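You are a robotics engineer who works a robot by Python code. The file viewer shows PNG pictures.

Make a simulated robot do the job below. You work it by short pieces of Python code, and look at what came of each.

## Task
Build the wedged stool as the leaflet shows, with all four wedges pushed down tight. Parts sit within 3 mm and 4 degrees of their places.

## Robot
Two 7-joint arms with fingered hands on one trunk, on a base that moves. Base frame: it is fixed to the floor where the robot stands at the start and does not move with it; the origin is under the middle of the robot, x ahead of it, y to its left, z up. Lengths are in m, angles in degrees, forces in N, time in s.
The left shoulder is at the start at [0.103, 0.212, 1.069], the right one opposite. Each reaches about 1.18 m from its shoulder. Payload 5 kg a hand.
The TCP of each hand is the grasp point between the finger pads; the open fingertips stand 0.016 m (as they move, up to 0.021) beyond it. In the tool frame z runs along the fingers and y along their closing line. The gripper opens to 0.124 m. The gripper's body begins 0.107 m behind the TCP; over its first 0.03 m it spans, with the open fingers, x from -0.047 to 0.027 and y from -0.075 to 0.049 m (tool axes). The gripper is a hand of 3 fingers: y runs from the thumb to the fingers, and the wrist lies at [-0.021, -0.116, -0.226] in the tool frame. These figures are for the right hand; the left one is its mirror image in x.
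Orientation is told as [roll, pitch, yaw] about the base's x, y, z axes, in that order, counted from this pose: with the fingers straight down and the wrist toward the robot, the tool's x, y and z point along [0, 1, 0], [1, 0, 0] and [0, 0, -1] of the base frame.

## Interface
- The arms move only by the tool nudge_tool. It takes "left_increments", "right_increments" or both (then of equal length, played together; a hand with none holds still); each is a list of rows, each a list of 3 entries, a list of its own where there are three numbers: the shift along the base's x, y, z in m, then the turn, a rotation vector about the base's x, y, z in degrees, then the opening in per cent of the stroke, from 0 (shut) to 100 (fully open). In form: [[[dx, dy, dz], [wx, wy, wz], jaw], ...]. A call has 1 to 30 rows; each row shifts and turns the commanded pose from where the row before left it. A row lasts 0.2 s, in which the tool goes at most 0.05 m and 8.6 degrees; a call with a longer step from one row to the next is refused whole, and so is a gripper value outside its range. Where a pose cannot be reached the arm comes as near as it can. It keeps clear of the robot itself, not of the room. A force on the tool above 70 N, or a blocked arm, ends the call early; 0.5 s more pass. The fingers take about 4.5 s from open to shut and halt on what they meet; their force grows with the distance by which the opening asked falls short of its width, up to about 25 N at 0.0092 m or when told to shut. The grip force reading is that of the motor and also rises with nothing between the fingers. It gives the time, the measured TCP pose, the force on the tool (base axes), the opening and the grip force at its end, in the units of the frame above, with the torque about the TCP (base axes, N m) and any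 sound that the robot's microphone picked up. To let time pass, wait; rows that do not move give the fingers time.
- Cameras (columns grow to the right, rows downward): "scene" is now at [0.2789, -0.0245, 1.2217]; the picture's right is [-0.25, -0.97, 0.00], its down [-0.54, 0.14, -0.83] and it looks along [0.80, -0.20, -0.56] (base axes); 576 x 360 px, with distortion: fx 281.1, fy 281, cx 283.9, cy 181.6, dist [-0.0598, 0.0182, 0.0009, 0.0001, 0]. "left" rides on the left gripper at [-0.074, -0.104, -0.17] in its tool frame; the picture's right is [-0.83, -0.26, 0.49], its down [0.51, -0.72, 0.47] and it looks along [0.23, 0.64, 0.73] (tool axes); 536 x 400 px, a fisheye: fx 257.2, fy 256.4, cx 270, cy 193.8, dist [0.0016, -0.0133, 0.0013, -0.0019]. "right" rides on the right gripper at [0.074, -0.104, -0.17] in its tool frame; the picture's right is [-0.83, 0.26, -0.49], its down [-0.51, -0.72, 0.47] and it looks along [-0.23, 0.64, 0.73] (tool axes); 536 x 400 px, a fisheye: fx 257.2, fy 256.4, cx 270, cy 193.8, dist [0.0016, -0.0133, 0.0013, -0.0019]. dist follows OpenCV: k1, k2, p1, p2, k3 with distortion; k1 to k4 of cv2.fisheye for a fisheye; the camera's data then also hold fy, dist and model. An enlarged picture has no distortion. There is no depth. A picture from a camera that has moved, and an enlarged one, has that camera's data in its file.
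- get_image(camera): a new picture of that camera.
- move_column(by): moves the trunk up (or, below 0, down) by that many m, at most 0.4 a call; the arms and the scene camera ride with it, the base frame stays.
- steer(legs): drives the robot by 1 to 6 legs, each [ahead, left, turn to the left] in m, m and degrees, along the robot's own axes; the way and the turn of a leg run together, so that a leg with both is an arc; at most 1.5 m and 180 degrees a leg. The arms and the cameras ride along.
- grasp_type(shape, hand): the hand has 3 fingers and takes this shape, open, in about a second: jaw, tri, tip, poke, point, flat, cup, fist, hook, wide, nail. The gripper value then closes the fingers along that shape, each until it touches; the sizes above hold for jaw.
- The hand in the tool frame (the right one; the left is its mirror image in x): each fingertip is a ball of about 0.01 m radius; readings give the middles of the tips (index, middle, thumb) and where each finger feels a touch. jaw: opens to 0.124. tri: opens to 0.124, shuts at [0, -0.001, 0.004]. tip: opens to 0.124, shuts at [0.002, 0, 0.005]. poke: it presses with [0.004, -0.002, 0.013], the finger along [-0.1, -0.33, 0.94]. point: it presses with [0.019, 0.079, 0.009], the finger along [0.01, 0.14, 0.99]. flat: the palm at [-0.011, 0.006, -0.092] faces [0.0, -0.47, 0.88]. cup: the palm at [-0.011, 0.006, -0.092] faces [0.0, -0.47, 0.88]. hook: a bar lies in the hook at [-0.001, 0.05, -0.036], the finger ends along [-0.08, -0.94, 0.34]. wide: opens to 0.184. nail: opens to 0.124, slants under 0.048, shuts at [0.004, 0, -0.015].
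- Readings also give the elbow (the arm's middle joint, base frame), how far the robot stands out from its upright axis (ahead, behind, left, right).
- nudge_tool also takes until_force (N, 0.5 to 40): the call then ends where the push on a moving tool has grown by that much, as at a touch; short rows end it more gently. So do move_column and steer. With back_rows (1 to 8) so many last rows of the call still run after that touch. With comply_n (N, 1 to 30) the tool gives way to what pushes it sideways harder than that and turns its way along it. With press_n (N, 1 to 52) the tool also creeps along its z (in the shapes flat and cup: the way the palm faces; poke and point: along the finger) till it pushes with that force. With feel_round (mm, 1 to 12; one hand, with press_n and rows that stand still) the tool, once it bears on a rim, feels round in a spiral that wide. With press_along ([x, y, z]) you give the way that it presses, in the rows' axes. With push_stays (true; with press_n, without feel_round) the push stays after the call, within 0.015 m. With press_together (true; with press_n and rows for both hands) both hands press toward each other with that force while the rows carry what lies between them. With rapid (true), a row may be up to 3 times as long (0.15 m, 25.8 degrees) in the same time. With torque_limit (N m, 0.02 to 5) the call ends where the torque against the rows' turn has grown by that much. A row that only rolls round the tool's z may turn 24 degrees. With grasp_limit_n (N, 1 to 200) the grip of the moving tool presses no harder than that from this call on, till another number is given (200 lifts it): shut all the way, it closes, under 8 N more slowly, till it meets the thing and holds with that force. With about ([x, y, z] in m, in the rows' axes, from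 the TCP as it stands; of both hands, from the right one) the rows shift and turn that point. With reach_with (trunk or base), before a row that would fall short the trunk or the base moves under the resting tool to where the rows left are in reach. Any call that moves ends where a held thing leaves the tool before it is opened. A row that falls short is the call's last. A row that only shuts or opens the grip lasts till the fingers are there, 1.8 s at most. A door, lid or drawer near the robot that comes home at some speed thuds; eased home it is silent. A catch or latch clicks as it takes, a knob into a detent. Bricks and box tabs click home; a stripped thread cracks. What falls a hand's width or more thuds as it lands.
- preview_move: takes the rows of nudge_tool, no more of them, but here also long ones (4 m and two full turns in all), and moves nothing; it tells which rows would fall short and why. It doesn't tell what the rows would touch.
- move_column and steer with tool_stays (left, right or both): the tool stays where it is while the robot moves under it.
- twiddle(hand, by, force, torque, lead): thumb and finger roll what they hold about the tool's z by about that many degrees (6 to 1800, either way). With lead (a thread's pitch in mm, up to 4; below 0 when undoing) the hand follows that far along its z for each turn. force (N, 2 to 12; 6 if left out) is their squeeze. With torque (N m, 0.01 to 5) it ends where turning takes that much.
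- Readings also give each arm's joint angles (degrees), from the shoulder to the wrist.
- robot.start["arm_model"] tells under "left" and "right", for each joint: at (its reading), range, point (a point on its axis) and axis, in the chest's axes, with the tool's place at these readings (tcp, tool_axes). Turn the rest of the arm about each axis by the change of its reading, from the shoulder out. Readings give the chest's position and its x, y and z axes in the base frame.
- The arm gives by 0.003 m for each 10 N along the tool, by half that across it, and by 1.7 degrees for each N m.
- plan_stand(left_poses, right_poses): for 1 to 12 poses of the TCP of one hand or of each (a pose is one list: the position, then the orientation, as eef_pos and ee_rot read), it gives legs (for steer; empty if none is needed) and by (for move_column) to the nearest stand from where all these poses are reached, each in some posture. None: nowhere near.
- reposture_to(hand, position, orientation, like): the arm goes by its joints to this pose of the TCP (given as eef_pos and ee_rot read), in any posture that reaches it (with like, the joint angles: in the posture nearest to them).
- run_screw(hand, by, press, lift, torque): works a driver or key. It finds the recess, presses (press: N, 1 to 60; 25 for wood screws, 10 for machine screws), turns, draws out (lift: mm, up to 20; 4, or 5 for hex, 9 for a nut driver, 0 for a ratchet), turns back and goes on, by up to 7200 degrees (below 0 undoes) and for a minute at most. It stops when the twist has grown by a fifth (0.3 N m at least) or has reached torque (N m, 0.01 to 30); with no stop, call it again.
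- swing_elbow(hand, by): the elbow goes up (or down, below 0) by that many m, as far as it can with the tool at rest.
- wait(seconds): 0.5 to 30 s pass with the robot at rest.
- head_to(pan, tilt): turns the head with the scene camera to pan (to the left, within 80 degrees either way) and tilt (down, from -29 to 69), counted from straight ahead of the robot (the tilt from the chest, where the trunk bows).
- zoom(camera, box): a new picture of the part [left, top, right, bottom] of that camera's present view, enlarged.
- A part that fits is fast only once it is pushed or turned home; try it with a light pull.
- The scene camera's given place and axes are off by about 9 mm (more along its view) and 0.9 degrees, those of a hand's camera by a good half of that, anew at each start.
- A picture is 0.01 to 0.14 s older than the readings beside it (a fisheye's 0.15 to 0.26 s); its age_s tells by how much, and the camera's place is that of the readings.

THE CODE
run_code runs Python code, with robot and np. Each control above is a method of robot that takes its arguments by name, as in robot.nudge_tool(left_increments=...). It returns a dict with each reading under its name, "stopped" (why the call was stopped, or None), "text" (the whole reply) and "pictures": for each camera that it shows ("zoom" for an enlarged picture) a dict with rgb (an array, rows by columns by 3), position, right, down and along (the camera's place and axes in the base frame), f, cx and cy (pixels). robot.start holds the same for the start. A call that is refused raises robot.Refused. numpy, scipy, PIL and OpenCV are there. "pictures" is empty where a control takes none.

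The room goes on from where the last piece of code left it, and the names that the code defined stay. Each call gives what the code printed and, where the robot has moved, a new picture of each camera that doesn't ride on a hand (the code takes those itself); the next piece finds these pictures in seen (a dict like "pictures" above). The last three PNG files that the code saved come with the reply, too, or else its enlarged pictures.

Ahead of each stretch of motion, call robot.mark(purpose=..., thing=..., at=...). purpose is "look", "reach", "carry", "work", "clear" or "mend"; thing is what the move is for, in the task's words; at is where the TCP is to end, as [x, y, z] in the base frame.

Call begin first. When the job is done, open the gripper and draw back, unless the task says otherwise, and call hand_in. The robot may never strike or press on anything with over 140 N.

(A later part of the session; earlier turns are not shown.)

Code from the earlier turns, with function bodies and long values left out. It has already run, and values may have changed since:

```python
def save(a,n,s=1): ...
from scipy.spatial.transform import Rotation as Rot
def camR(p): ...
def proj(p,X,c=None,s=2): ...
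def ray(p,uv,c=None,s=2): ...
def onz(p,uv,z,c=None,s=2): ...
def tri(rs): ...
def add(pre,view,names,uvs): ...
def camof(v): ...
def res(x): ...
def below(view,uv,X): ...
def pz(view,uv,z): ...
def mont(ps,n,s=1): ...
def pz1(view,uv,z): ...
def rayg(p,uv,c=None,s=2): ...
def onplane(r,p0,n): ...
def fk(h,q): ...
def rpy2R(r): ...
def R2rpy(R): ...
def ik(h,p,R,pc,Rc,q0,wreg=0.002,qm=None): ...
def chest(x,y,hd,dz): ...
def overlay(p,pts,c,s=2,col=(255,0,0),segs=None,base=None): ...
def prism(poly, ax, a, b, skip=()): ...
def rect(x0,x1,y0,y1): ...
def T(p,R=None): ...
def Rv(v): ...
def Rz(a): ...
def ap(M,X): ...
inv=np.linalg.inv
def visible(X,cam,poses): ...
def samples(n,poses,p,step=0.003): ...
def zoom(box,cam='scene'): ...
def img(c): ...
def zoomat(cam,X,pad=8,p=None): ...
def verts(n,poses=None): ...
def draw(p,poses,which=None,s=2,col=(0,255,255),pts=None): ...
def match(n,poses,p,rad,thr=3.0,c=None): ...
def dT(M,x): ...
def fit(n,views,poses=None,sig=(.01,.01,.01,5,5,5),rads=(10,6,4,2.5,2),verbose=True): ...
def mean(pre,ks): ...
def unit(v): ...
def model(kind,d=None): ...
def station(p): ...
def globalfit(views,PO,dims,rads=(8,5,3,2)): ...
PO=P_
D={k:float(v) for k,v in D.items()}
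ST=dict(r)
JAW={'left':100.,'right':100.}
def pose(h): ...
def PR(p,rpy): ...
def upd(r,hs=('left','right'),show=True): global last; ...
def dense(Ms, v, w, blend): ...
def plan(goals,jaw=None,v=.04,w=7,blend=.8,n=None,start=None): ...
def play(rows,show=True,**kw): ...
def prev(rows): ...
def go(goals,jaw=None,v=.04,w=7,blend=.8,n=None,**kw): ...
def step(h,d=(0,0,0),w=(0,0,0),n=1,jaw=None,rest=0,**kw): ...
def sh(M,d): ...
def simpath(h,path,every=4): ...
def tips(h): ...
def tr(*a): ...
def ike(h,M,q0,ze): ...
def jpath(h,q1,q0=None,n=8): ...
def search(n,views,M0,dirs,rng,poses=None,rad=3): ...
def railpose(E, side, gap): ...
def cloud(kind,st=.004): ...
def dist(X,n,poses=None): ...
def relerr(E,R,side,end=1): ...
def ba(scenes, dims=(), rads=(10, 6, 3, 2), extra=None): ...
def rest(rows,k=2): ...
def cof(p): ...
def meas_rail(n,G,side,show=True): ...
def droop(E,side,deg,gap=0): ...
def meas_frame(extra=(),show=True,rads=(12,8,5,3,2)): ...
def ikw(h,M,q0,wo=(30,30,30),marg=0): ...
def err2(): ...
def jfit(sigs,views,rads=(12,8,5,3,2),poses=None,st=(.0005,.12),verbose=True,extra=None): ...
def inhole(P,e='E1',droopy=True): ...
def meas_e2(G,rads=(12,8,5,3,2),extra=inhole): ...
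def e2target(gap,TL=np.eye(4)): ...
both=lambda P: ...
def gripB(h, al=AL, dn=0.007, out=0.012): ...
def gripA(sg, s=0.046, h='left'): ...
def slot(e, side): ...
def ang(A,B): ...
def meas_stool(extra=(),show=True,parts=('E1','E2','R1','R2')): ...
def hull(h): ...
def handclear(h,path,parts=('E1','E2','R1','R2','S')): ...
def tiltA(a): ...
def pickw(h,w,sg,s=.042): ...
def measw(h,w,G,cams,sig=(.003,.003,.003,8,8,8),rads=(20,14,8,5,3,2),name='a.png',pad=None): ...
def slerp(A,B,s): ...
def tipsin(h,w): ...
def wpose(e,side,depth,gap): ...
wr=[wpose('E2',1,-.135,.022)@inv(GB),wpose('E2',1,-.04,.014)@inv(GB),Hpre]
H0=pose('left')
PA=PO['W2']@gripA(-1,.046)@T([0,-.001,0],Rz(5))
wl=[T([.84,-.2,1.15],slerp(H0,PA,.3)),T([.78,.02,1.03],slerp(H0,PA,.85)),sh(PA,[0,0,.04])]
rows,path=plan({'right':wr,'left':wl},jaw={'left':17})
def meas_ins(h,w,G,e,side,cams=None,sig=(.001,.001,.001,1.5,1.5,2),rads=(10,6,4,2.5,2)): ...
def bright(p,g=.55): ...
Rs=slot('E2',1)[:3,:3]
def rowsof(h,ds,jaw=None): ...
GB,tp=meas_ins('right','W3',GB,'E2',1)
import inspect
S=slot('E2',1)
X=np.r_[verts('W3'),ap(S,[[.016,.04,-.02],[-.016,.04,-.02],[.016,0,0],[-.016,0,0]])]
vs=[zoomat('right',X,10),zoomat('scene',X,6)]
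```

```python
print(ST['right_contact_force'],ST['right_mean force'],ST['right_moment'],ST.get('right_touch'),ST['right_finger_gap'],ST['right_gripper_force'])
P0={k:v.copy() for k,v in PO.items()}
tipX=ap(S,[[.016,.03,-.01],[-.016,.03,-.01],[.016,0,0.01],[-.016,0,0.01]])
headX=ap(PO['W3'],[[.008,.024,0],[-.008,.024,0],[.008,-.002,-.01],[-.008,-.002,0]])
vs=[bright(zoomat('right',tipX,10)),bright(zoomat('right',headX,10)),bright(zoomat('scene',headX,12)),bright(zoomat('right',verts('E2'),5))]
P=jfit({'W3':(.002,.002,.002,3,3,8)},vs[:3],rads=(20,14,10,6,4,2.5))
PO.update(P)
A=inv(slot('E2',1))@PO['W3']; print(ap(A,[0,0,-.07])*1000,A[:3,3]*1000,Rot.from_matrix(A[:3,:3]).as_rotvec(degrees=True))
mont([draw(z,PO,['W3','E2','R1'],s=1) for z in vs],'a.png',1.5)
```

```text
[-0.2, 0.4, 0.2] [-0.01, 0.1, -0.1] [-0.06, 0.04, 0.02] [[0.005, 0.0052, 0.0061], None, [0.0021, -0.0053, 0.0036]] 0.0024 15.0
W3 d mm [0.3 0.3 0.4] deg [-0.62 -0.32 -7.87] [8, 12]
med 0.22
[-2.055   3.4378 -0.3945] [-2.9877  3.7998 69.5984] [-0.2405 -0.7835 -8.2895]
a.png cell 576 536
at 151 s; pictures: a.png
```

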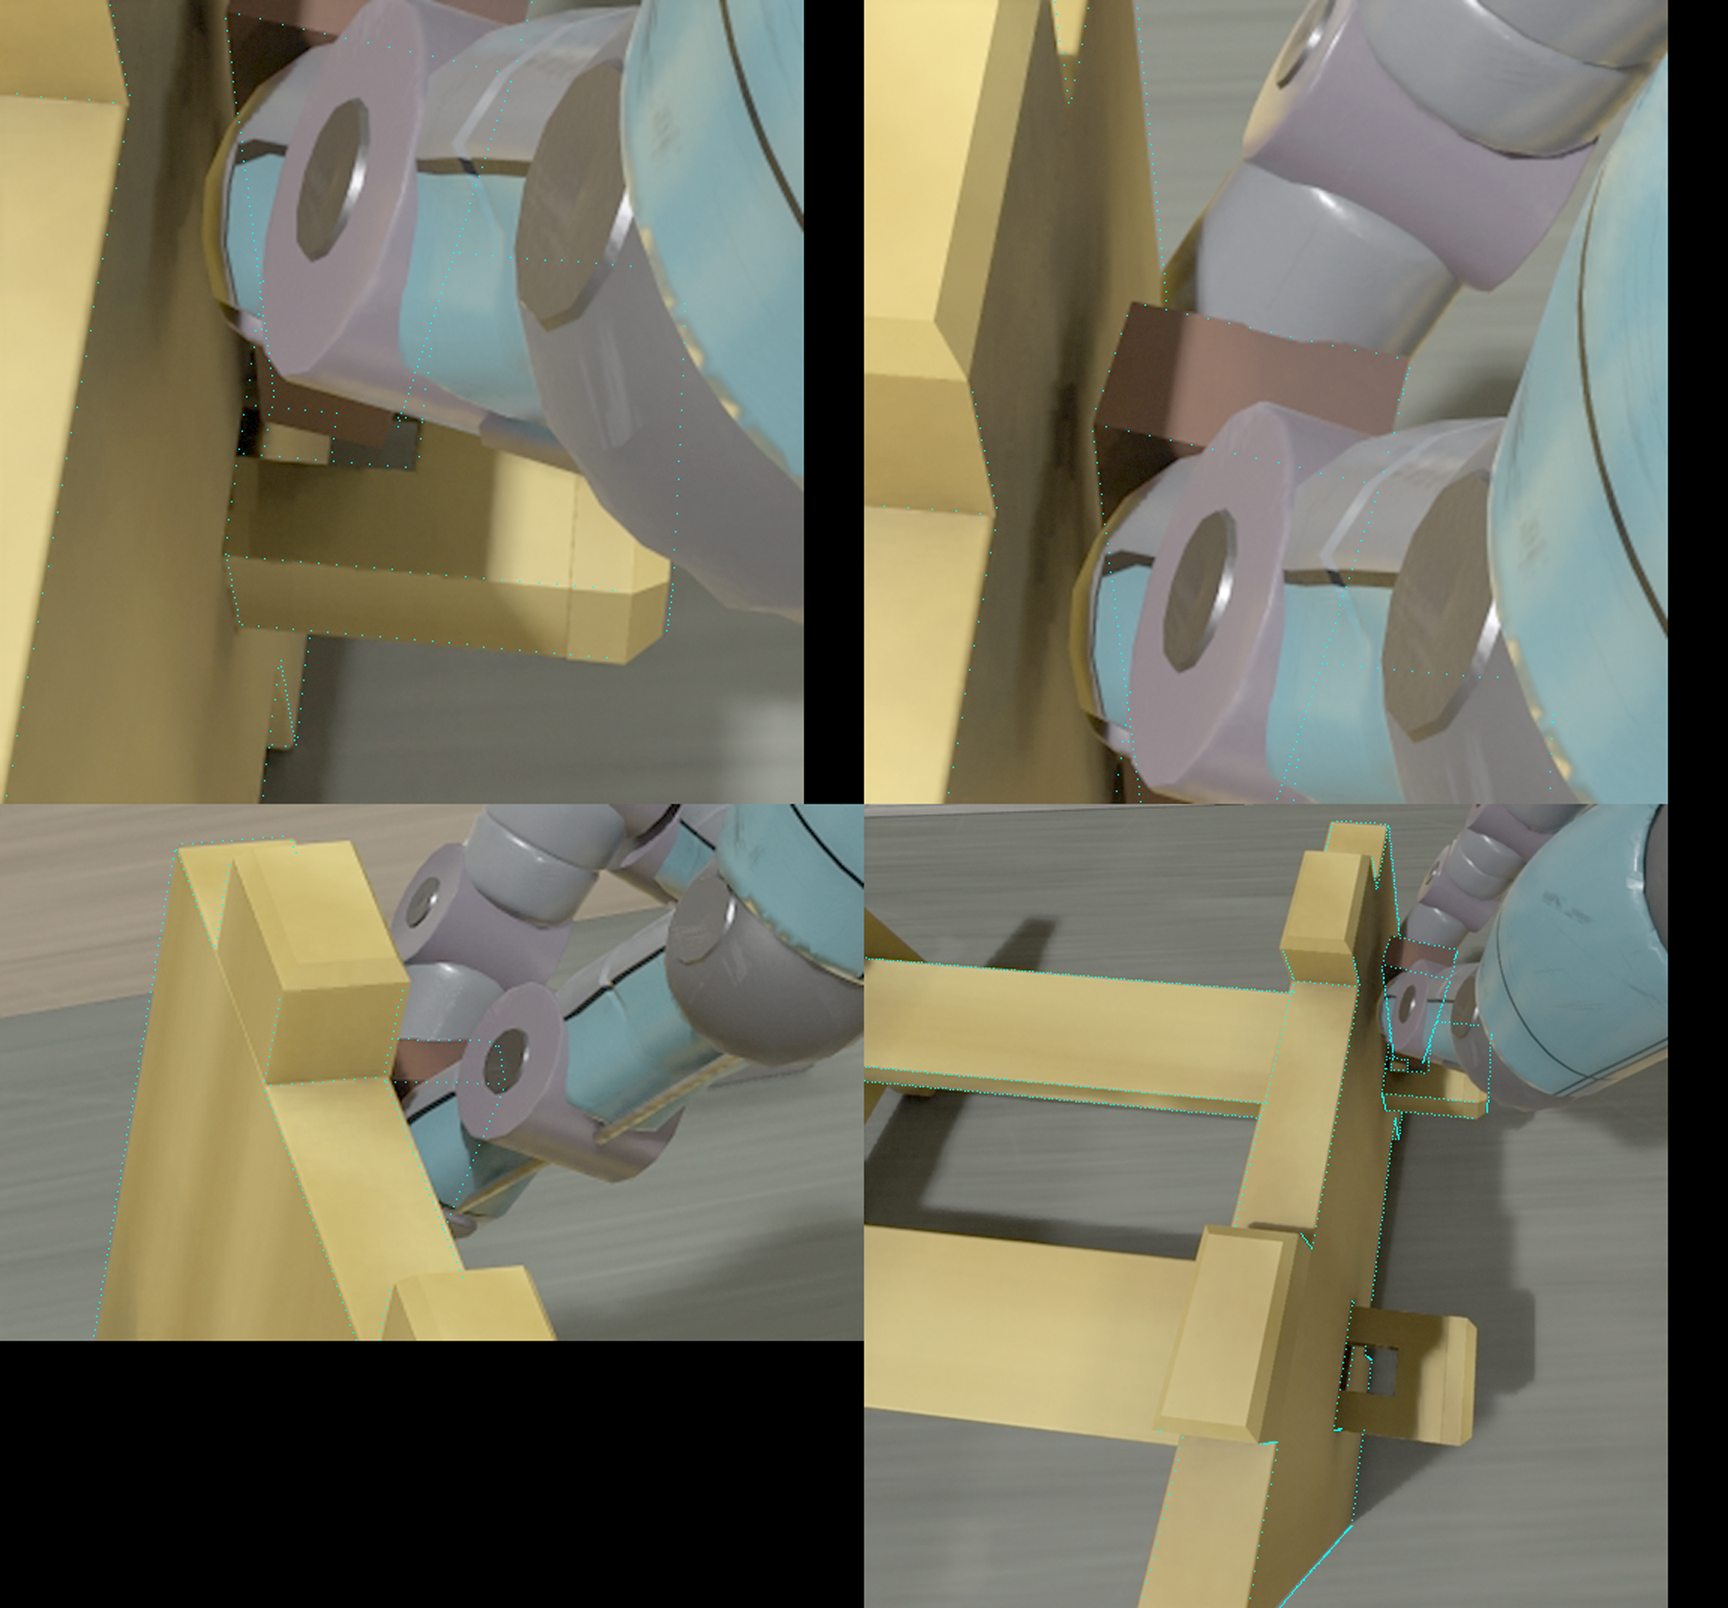

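```python
GB=inv(pose('right'))@PO['W3']
Hn=wpose('E2',1,-.001,.003)@inv(GB)
robot.mark(purpose='carry',thing='wedge',at=[float(x) for x in Hn[:3,3]])
print(Hn[:3,3],R2rpy(Hn[:3,:3])); print(ST['right_fingertips'])
rows,path=plan({'right':Hn},v=.003,w=3)
r=play(rest(rows,3))
def meas2(h,w,G,e,side,sig=(.001,.001,.001,2,2,5),cams=None):
    PO[w]=pose(h)@G; S=slot(e,side); rn='R1' if side>0 else 'R2'
    tipX=ap(S,[[.016,.04,-.02],[-.016,.04,-.02],[.016,0,0.01],[-.016,0,0.01]])
    headX=ap(PO[w],[[.008,.024,0],[-.008,.024,0],[.008,-.002,-.01],[-.008,-.002,0]])
    vs=[bright(zoomat(h,tipX,8)),bright(zoomat(h,headX,10)),bright(zoomat('scene',np.r_[tipX,headX],8)),zoomat(h,verts(e),5),zoomat('scene',verts(e),5)]+[bright(zoomat(c,np.r_[tipX,headX],8)) for c in (cams or [])]
    A0=inv(PO[e])@PO[rn]
    def ex(P):
        A=inv(P[e])@P[rn]; q=[0,.11*(1 if e=='E1' else -1),0]
        return np.r_[(ap(A,q)-ap(A0,q))/[.0003,.001,.0003],Rot.from_matrix(A[:3,:3]@A0[:3,:3].T).as_rotvec()/.003]
    PO.update(jfit({w:sig,e:(.002,.002,.0002,.5,.05,.7),rn:(.002,.002,.0005,.3,.3,.7)},vs,rads=(16,10,6,4,2.5),extra=ex))
    A=inv(slot(e,side))@PO[w]; A[0,3]-=ap(inv(slot(e,side))@PO[rn],[0,.125*(1 if e=='E1' else -1),0])[0]
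    tp=ap(A,[0,0,-D['wl']])*1000; print('tip x, gap, height',tp.round(1),'head',(A[:3,3]*1000).round(1),'rot',Rot.from_matrix(A[:3,:3]).as_rotvec(degrees=True).round(1))
    mont([draw(z,PO,[w,e,rn],s=1) for z in vs[:3]+vs[5:]],'a.png',1.4)
    return inv(pose(h))@PO[w],tp
GB,tp=meas2('right','W3',GB,'E2',1); print(ST['right_fingertips'])
```

```text
[ 0.8906 -0.438   1.0231] [31.0392  0.897  -2.814 ]
[[0.0048, 0.0119, 0.0061], [-0.0132, -0.0013, -0.0716], [0.0018, -0.0134, 0.004]]
time_s: 152.8 | right_eef_pos: [0.8912, -0.4395, 1.024] | right_ee_rot: [31.0, 0.6, -3.3] | right_contact_force: [0.1, 0.0, -0.5] | right_mean force: [-0.41, -0.17, 0.06] | right_moment: [0.02, -0.02, -0.01] | right_finger_gap: 0.0024 | right_gripper_force: 14.7 | right_fingertips: [[0.0048, 0.0119, 0.0061], [-0.0132, -0.0013, -0.0716], [0.0018, -0.0134, 0.004]] | right_touch: [[0.0053, 0.0052, 0.0055], -, [0.0014, -0.0043, 0.0033]] | right_joint angles: [96.0, 78.2, -94.8, 116.1, -116.7, 33.5, -109.6] | right_elbow: [0.4365, -0.8482, 1.3071] | right joints allow a turn about the tool's z of: [320.0, -10.0]
W3 d mm [-0.6  0.5 -0.2] deg [-0.13 -0.81 -1.17] [5, 12, 20, 9]
E2 d mm [-0.5 -1.2  0.1] deg [-0.05  0.01 -0.06] [39, 31, 149, 262, 323]
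R1 d mm [-0.2 -1.3 -0. ] deg [-0.04  0.03  0.06] [39, 77, 222, 205]
med 0.22
tip x, gap, height [-1.9  3.   1.6] head [-0.6  2.9 71.8] rot [ 0.1  1.1 -1.6]
a.png cell 576 536
[[0.0048, 0.0119, 0.0061], [-0.0132, -0.0013, -0.0716], [0.0018, -0.0134, 0.004]]
at 153 s; pictures: scene, a.png
```

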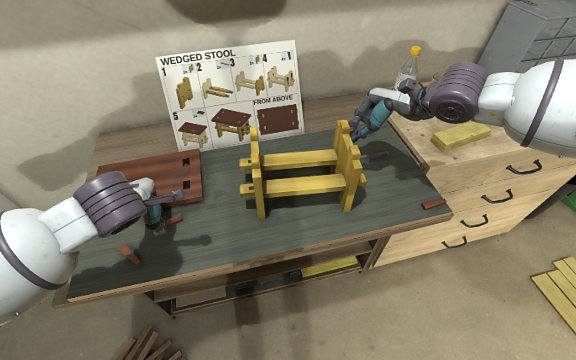

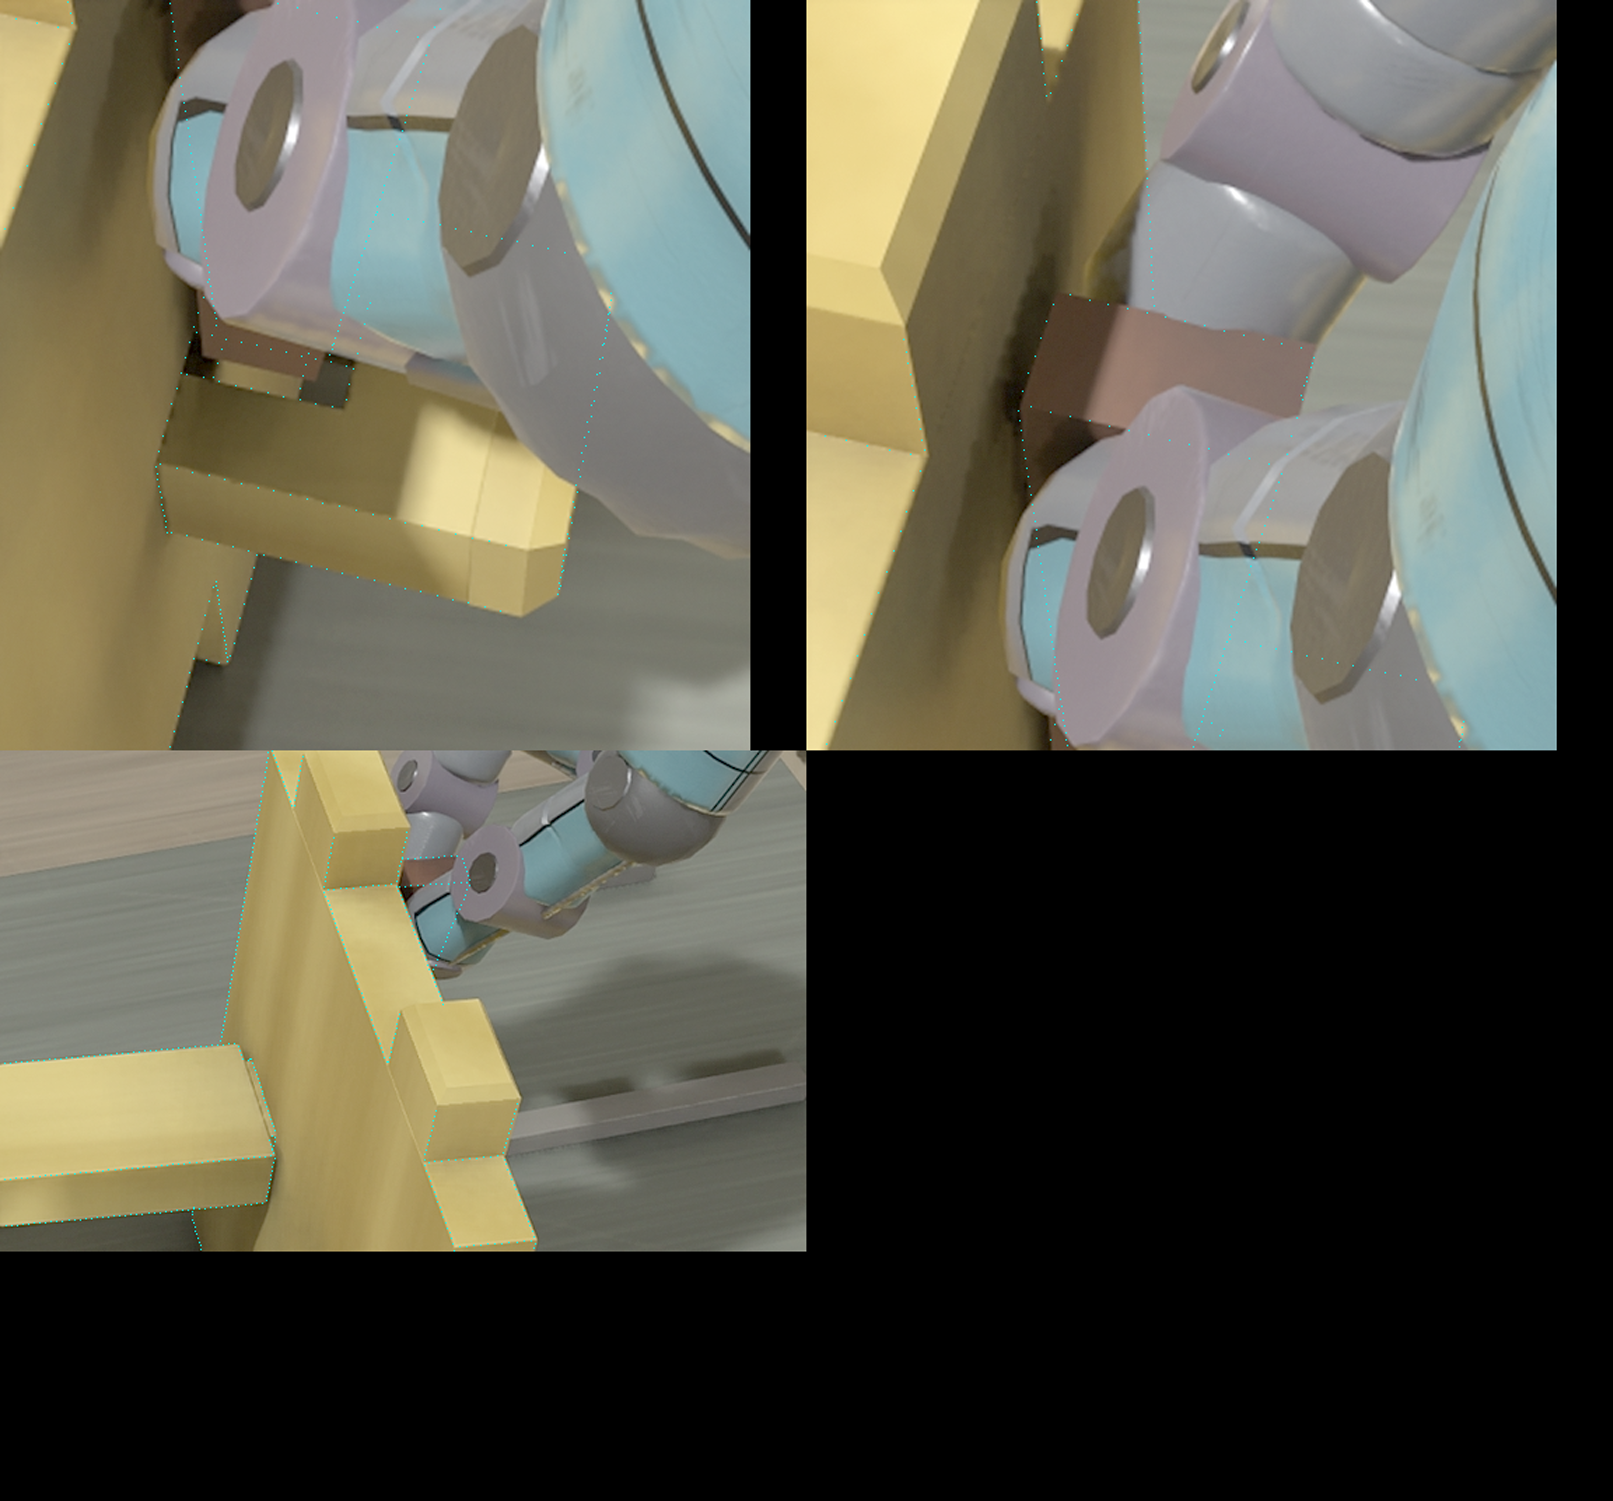

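```python
print(D)
z1=bright(zoomat('left',ap(PO['W2'],[[0,-.005,-.055],[0,.016,-.075],[0,-.005,-.075],[0,.016,-.055]]),12))
z2=bright(zoomat('right',ap(slot('E2',1),[[.012,.02,0],[-.012,.02,0],[.012,-.002,0],[-.012,-.002,0]]),8))
pts=ap(PO['W3'],[[.00485,0,-.07],[.00485,.0101,-.07],[.00485,0,-.066],[.00485,.0107,-.066]])
mont([draw(z1,PO,['W2'],s=1),draw(z2,PO,['W3','R1'],s=1,pts=pts),z1,z2],'a.png',1.5)
```

```text
{'t': 0.017409908646122647, 'ew': 0.08514460404987606, 'eh': 0.16993004971775272, 'hx': 0.04500617492114922, 'hw': 0.014473765970816765, 'hz': 0.07898603914716348, 'hh': 0.00952901071524447, 'nw': 0.0400817205937787, 'nh': 0.02994722286517518, 'tw': 0.015146617108476217, 'tl': 0.0165, 'rl': 0.10073661558580904, 'rw': 0.020987161827445103, 'nwid': 0.014062637037882795, 'tn': 0.056394452696114365, 's0': 0.01532945899771859, 's1': 0.034353424428061434, 'sw': 0.005456644692400005, 'sl': 0.14985202950619944, 'sb': 0.09487347487766397, 'shy': 0.11004027320506313, 'sha': 0.015429834777665272, 'shb': 0.0098460106004123, 'wl': 0.07012292176649904, 'w0': 0.02010209744850613, 'w1': 0.01010515006657541, 'wt': 0.00970976908775297}
a.png cell 536 536
at 153 s; pictures: a.png
```

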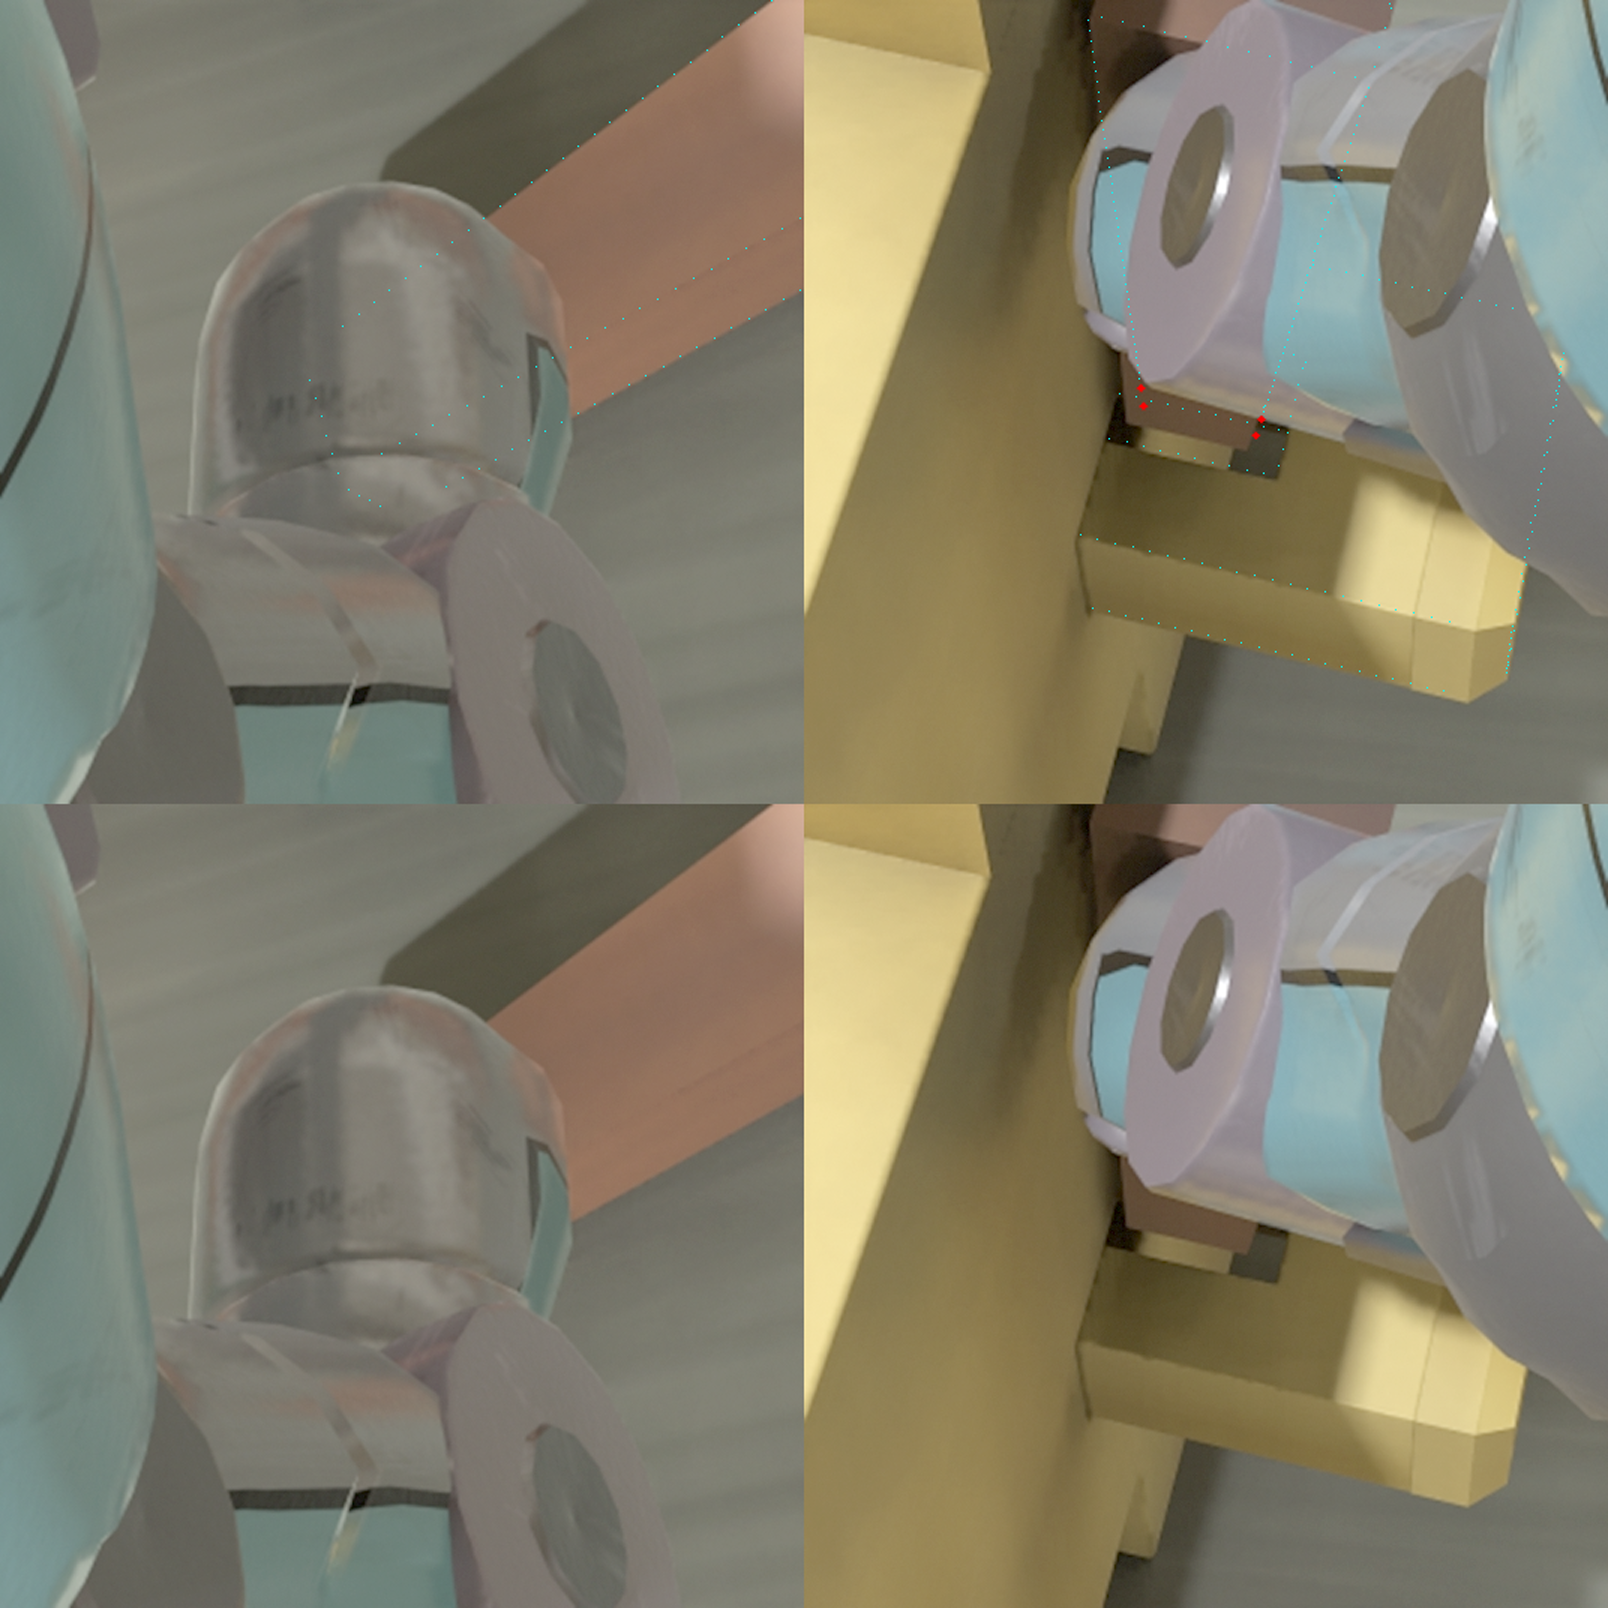

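```python
rows={'right':[[[-.0007,0,-.001],[0,0,0],0.]]+[[[0,0,-.002],[0,0,0],0.]]*4+[[[0,0,0],[0,0,0],0.]]*2}
r=play(rows,until_force=2.5)
z2=bright(zoomat('right',ap(slot('E2',1),[[.012,.02,0],[-.012,.02,0],[.012,-.002,0],[-.012,-.002,0]]),8))
z3=bright(zoomat('right',verts('W3'),14))
mont([z2,z3],'a.png',1.5)
```

```text
time_s: 154.4 | right_eef_pos: [0.8893, -0.4392, 1.0165] | right_ee_rot: [31.0, 0.6, -3.3] | right_contact_force: [0.2, 0.2, -0.8] | right_mean force: [-0.06, -0.11, -0.25] | right_moment: [-0.01, -0.02, -0.03] | right_finger_gap: 0.0024 | right_gripper_force: 15.4 | right_fingertips: [[0.0048, 0.0119, 0.0061], [-0.0132, -0.0013, -0.0716], [0.0018, -0.0134, 0.004]] | right_touch: [[0.0041, 0.0046, 0.0055], -, [0.0021, -0.0051, 0.0031]] | right_joint angles: [95.2, 77.9, -94.9, 115.8, -117.8, 32.7, -109.1] | right_elbow: [0.4424, -0.8469, 1.3077] | right joints allow a turn about the tool's z of: [320.0, -10.0]
a.png cell 536 536
at 154 s; pictures: scene, a.png
```

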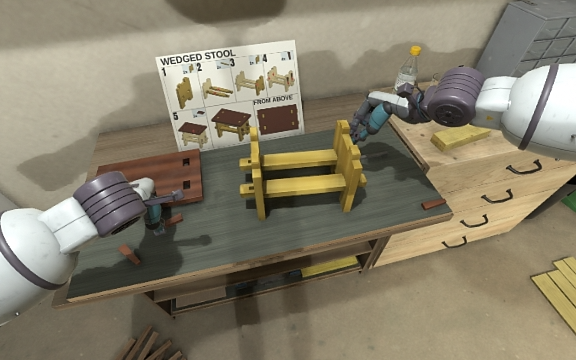

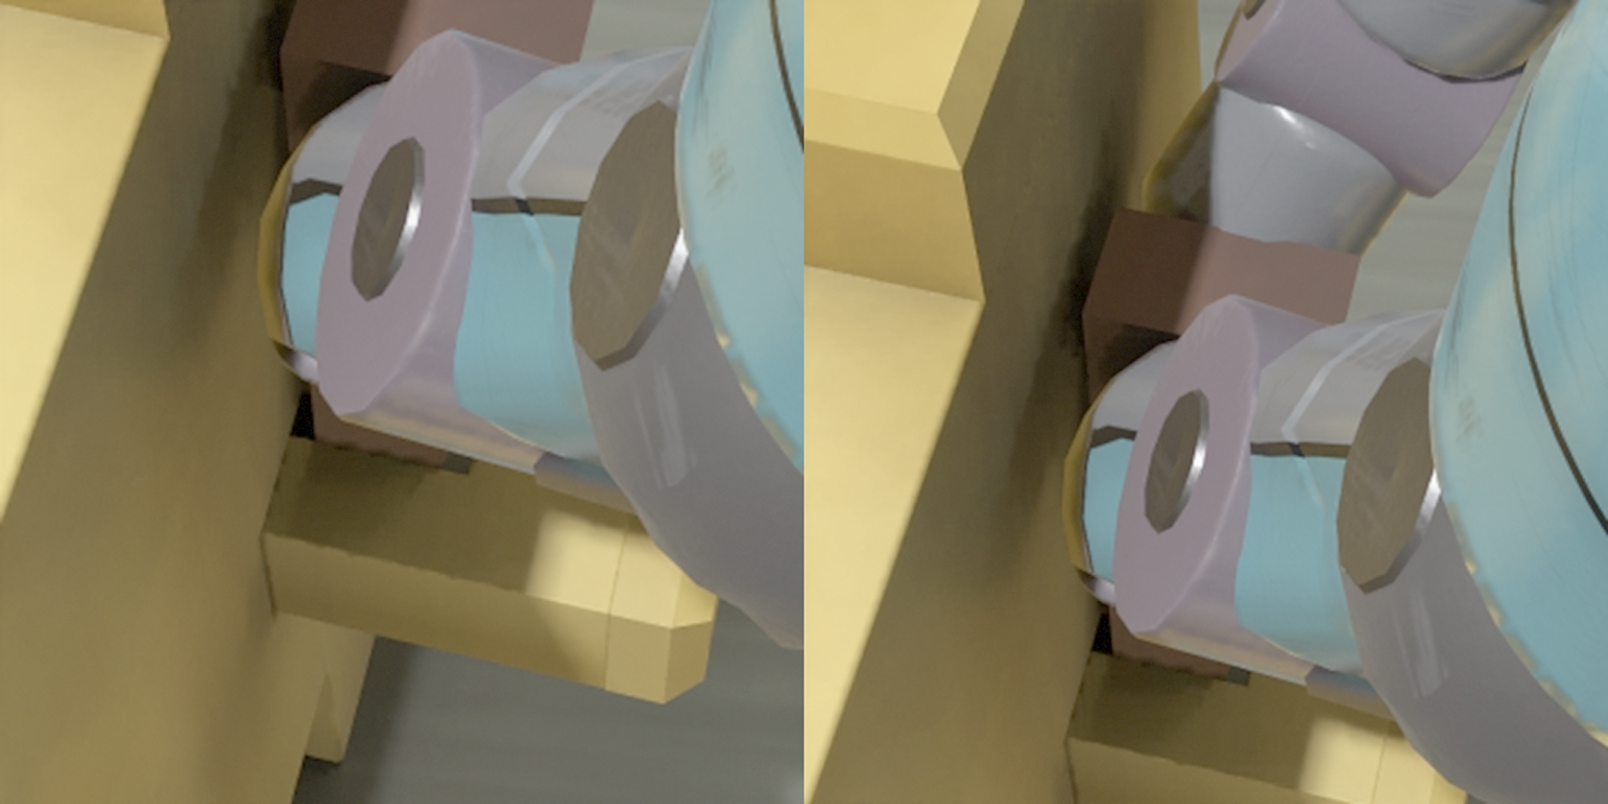

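```python
robot.mark(purpose='work',thing='wedge',at=[.8897,-.4372,.973])
rows={'right':[[[.0001,.0005,-.005],[0,0,0],0.]]*4+[[[0,0,-.005],[0,0,0],0.]]*2+[[[0,0,-.003],[0,0,0],0.]]*5+[[[0,0,0],[0,0,0],0.]]*2}
r=play(rows,until_force=12)
z2=bright(zoomat('right',ap(slot('E2',1),[[.02,.04,0],[-.02,.04,0.03],[.02,-.03,0],[-.02,-.03,0.03]]),8))
z3=bright(zoomat('right',verts('E2'),14))
z4=zoomat('scene',verts('E2'),8); z5=zoomat('scene',verts('E1'),8)
mont([z2,draw(z3,PO,['E2','R1','R2'],s=1),draw(z4,PO,['E2','R1','R2'],s=1),draw(z5,PO,['E1','R1','R2'],s=1)],'a.png',1.5)
```

```text
time_s: 157.2 | right_eef_pos: [0.8922, -0.4387, 0.9788] | right_ee_rot: [31.2, 0.4, -3.3] | right_contact_force: [-0.4, 0.1, -0.2] | right_moment: [0.01, 0.01, -0.02] | right_finger_gap: 0.0024 | right_gripper_force: 15.0 | right_fingertips: [[0.0045, 0.011, 0.0057], [-0.0132, -0.0013, -0.0716], [0.0018, -0.0134, 0.004]] | right_touch: [[0.0038, 0.0054, 0.0052], -, [0.0031, -0.0045, 0.0039]] | right_joint angles: [91.2, 76.7, -95.0, 114.0, -122.5, 29.4, -106.3] | right_elbow: [0.4482, -0.8433, 1.2918] | right joints allow a turn about the tool's z of: [320.0, -10.0] | stopped in row 12 (right hand): the force on the tool changed by as much as was asked; the commanded pose now lies on the row's line, as far along as the tool got
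STOPPED stopped in row 12 (right hand): the force on the tool changed by as much as was asked; the commanded pose now lies on the row's line, as far along as the tool got
a.png cell 576 536
at 157 s; pictures: scene, a.png
```

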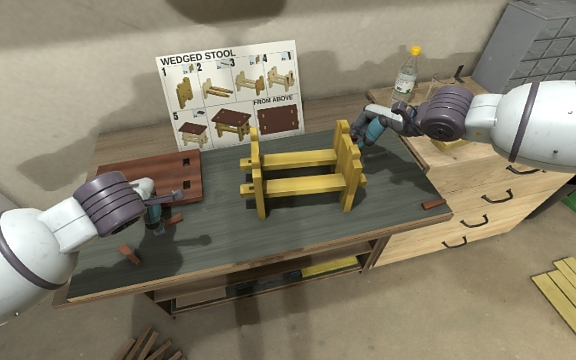

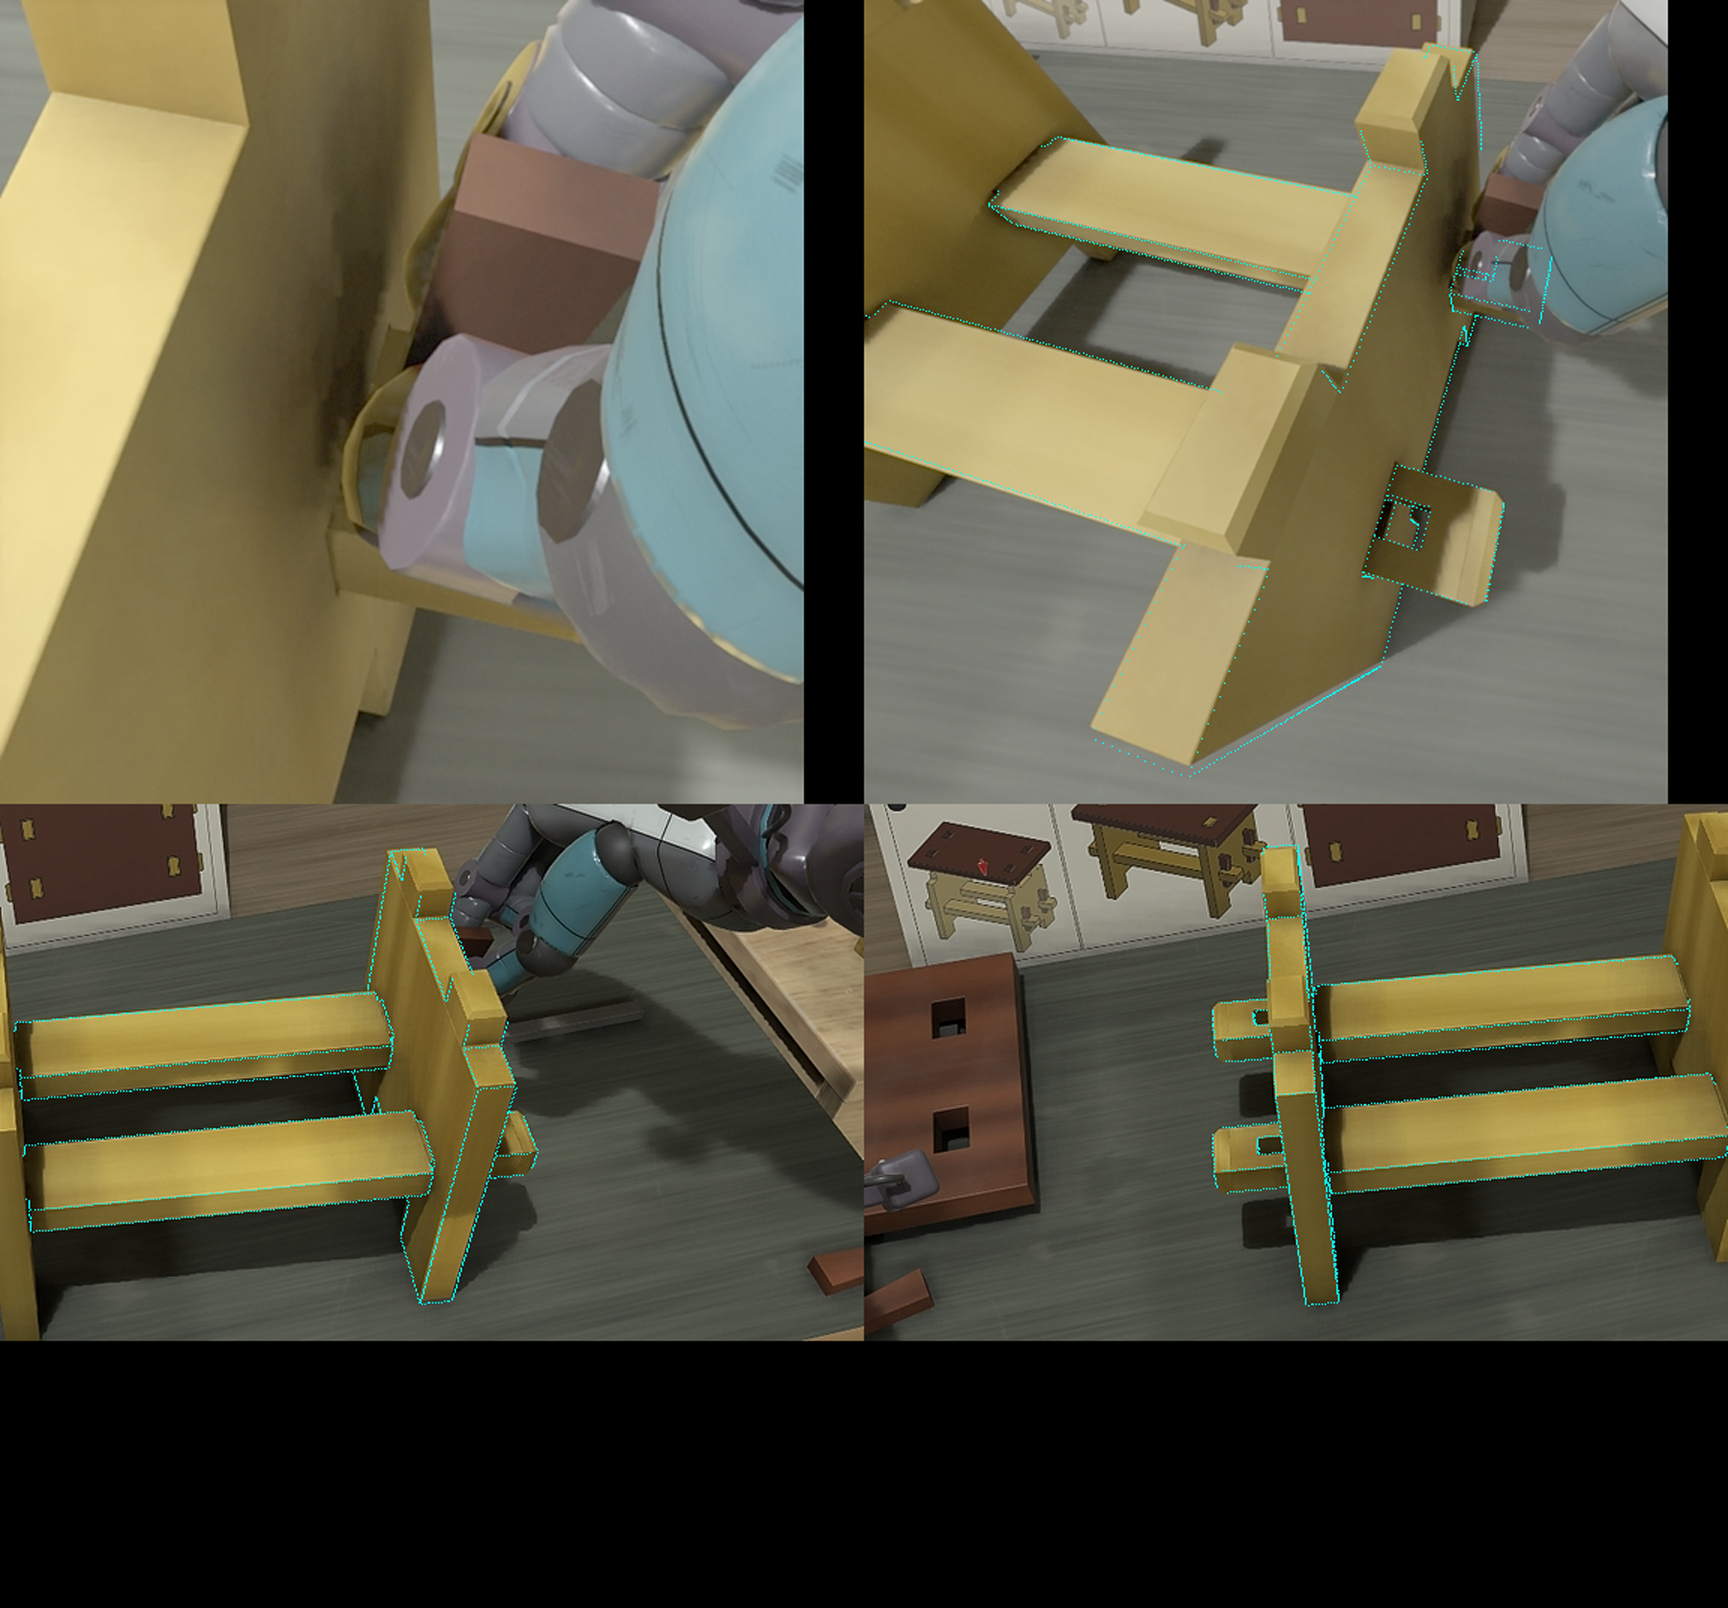

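```python
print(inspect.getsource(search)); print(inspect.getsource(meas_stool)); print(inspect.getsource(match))
meas_stool()
S=slot('E2',1)
X=ap(S,[[.02,.04,0],[-.02,.04,0.05],[.02,-.005,0],[-.02,-.005,0.05]])
vs=[bright(zoomat('right',X,8)),bright(zoomat('scene',X,4)),bright(zoomat('left',X,8))]
mont(vs,'a.png',1.5)
```

```text
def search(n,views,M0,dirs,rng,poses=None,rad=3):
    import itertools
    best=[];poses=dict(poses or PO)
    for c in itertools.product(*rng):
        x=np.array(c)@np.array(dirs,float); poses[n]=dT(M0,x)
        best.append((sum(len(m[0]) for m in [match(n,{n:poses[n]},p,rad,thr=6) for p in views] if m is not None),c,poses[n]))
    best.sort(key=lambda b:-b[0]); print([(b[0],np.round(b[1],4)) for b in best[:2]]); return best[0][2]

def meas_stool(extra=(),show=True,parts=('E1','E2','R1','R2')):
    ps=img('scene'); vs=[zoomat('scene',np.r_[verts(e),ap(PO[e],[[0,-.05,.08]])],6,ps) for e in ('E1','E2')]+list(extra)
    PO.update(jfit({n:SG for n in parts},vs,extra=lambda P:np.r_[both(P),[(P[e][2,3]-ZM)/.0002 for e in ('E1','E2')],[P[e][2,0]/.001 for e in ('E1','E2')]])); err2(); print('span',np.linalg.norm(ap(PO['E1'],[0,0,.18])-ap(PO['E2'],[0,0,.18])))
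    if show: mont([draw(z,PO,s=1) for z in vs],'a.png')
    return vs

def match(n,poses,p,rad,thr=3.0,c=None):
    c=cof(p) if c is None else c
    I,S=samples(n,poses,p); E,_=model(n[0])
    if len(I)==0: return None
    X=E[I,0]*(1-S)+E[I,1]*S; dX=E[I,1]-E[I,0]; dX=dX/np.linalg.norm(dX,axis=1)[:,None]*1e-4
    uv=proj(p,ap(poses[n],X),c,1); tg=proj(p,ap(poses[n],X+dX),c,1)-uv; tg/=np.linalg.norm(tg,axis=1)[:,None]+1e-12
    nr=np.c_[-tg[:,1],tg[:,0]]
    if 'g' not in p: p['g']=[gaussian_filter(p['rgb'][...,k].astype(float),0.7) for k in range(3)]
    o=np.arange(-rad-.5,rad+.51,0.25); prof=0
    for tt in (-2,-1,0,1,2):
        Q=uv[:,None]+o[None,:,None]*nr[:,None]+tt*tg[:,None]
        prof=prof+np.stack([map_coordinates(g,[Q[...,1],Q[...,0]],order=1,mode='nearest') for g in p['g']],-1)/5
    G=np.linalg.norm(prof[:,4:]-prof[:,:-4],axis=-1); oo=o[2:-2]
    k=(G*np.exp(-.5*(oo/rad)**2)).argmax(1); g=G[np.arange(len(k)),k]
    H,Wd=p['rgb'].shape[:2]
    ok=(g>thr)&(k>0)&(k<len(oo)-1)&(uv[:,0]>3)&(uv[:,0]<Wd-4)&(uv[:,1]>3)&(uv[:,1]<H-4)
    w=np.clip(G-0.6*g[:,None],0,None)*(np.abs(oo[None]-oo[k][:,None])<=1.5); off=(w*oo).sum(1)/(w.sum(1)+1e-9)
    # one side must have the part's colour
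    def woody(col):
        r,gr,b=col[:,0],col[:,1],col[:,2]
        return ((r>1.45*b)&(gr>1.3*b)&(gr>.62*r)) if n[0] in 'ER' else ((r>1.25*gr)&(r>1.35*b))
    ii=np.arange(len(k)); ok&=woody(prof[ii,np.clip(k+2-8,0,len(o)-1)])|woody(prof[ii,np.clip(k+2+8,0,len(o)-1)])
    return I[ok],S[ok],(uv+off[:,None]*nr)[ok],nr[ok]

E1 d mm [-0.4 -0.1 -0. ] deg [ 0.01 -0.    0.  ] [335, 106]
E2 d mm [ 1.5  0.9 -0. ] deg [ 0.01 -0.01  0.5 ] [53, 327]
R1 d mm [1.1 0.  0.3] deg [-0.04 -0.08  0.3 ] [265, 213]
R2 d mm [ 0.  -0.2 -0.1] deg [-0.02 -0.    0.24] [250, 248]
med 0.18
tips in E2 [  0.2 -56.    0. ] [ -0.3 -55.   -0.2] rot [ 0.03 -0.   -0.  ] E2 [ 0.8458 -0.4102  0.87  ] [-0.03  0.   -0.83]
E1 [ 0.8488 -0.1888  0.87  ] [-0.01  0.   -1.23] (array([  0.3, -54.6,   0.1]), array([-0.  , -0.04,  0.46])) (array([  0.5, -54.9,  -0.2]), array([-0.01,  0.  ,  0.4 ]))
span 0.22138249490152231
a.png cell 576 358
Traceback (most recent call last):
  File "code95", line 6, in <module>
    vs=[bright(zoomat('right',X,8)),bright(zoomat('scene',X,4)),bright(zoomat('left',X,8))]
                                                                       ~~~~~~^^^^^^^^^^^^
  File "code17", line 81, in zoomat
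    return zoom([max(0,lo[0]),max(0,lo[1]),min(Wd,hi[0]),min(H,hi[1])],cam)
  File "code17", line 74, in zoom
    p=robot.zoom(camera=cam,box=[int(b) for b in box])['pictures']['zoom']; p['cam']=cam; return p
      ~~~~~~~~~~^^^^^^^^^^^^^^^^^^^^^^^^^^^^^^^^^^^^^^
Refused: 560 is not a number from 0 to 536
at 157 s; pictures: a.png
```

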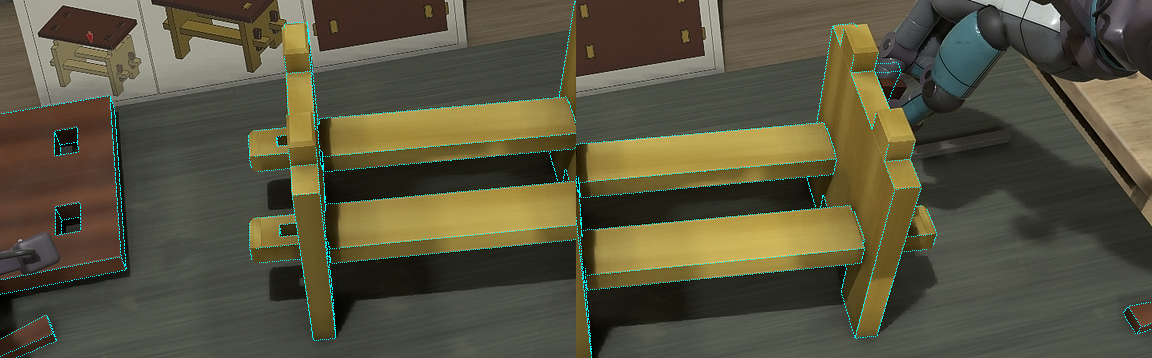

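```python
vs=[bright(zoomat('right',X,8)),bright(zoomat('scene',X,4)),zoomat('right',verts('E2'),5),zoomat('scene',verts('E2'),5)]
PO.update(jfit({'E2':(.001,.001,.0002,.2,.05,.3),'R1':(.001,.001,.0005,.3,.3,.3)},vs,rads=(8,5,3,2)))
best=[]
for dep in np.arange(.015,.045,.002):
  for tl in (0,3,6,9,12,15):
    for gap in (-.001,0,.001,.002,.003):
        M=slot('E2',1)@T([0,gap,0],Rv([-tl,0,0]))@T([0,0,D['wl']-dep])
        best.append((sum(len(m[0]) for m in [match('W3',{'W3':M,'E2':PO['E2']},p,5,thr=5) for p in vs[:2]] if m is not None),dep,tl,gap,M))
best.sort(key=lambda b:-b[0]); print([b[:4] for b in best[:5]])
PO['W3']=best[0][4]
PO.update(jfit({'W3':(.0007,.003,.004,5,1.5,3),'E2':(.001,.001,.0002,.2,.05,.3),'R1':(.001,.001,.0005,.3,.3,.3)},vs,rads=(12,8,5,3,2)))
def wrep(w,e,side):
    A=inv(slot(e,side))@PO[w]; print(w,'tip',(ap(A,[0,0,-D['wl']])*1000).round(1),'head',(A[:3,3]*1000).round(1),'rot',Rot.from_matrix(A[:3,:3]).as_rotvec(degrees=True).round(1))
wrep('W3','E2',1)
mont([draw(z,PO,['W3','E2','R1'],s=1,pts=tips('right')) for z in vs[:2]],'a.png',1.5)
print(tipsin('right','W3'))
```

```text
E2 d mm [-0.2  0.1  0.1] deg [-0.    0.   -0.07] [50, 99, 266, 322]
R1 d mm [-0.1  0.1 -0.3] deg [0.15 0.07 0.09] [14, 30, 186, 203]
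med 0.2
[(26, np.float64(0.015), 12, 0.003), (26, np.float64(0.023000000000000007), 12, 0.003), (25, np.float64(0.021000000000000005), 12, 0.003), (24, np.float64(0.023000000000000007), 15, 0.001), (23, np.float64(0.017), 12, 0.003)]
W3 d mm [0.4 1.2 2. ] deg [-2.65  0.01  1.27] [17, 19, 55, 22]
E2 d mm [-0.2  0.   0. ] deg [-0.    0.01 -0.  ] [64, 100, 281, 321]
R1 d mm [-0.1  0.  -0.1] deg [0.06 0.05 0.03] [16, 30, 188, 203]
med 0.21
W3 tip [ -0.4   1.9 -13.3] head [-0.6 13.3 55.9] rot [-9.3 -0.1  1.3]
a.png cell 576 536
[[-12.9   6.1 -37.3]
 [ 11.7   7.6 -36.8]]
at 157 s; pictures: a.png
```

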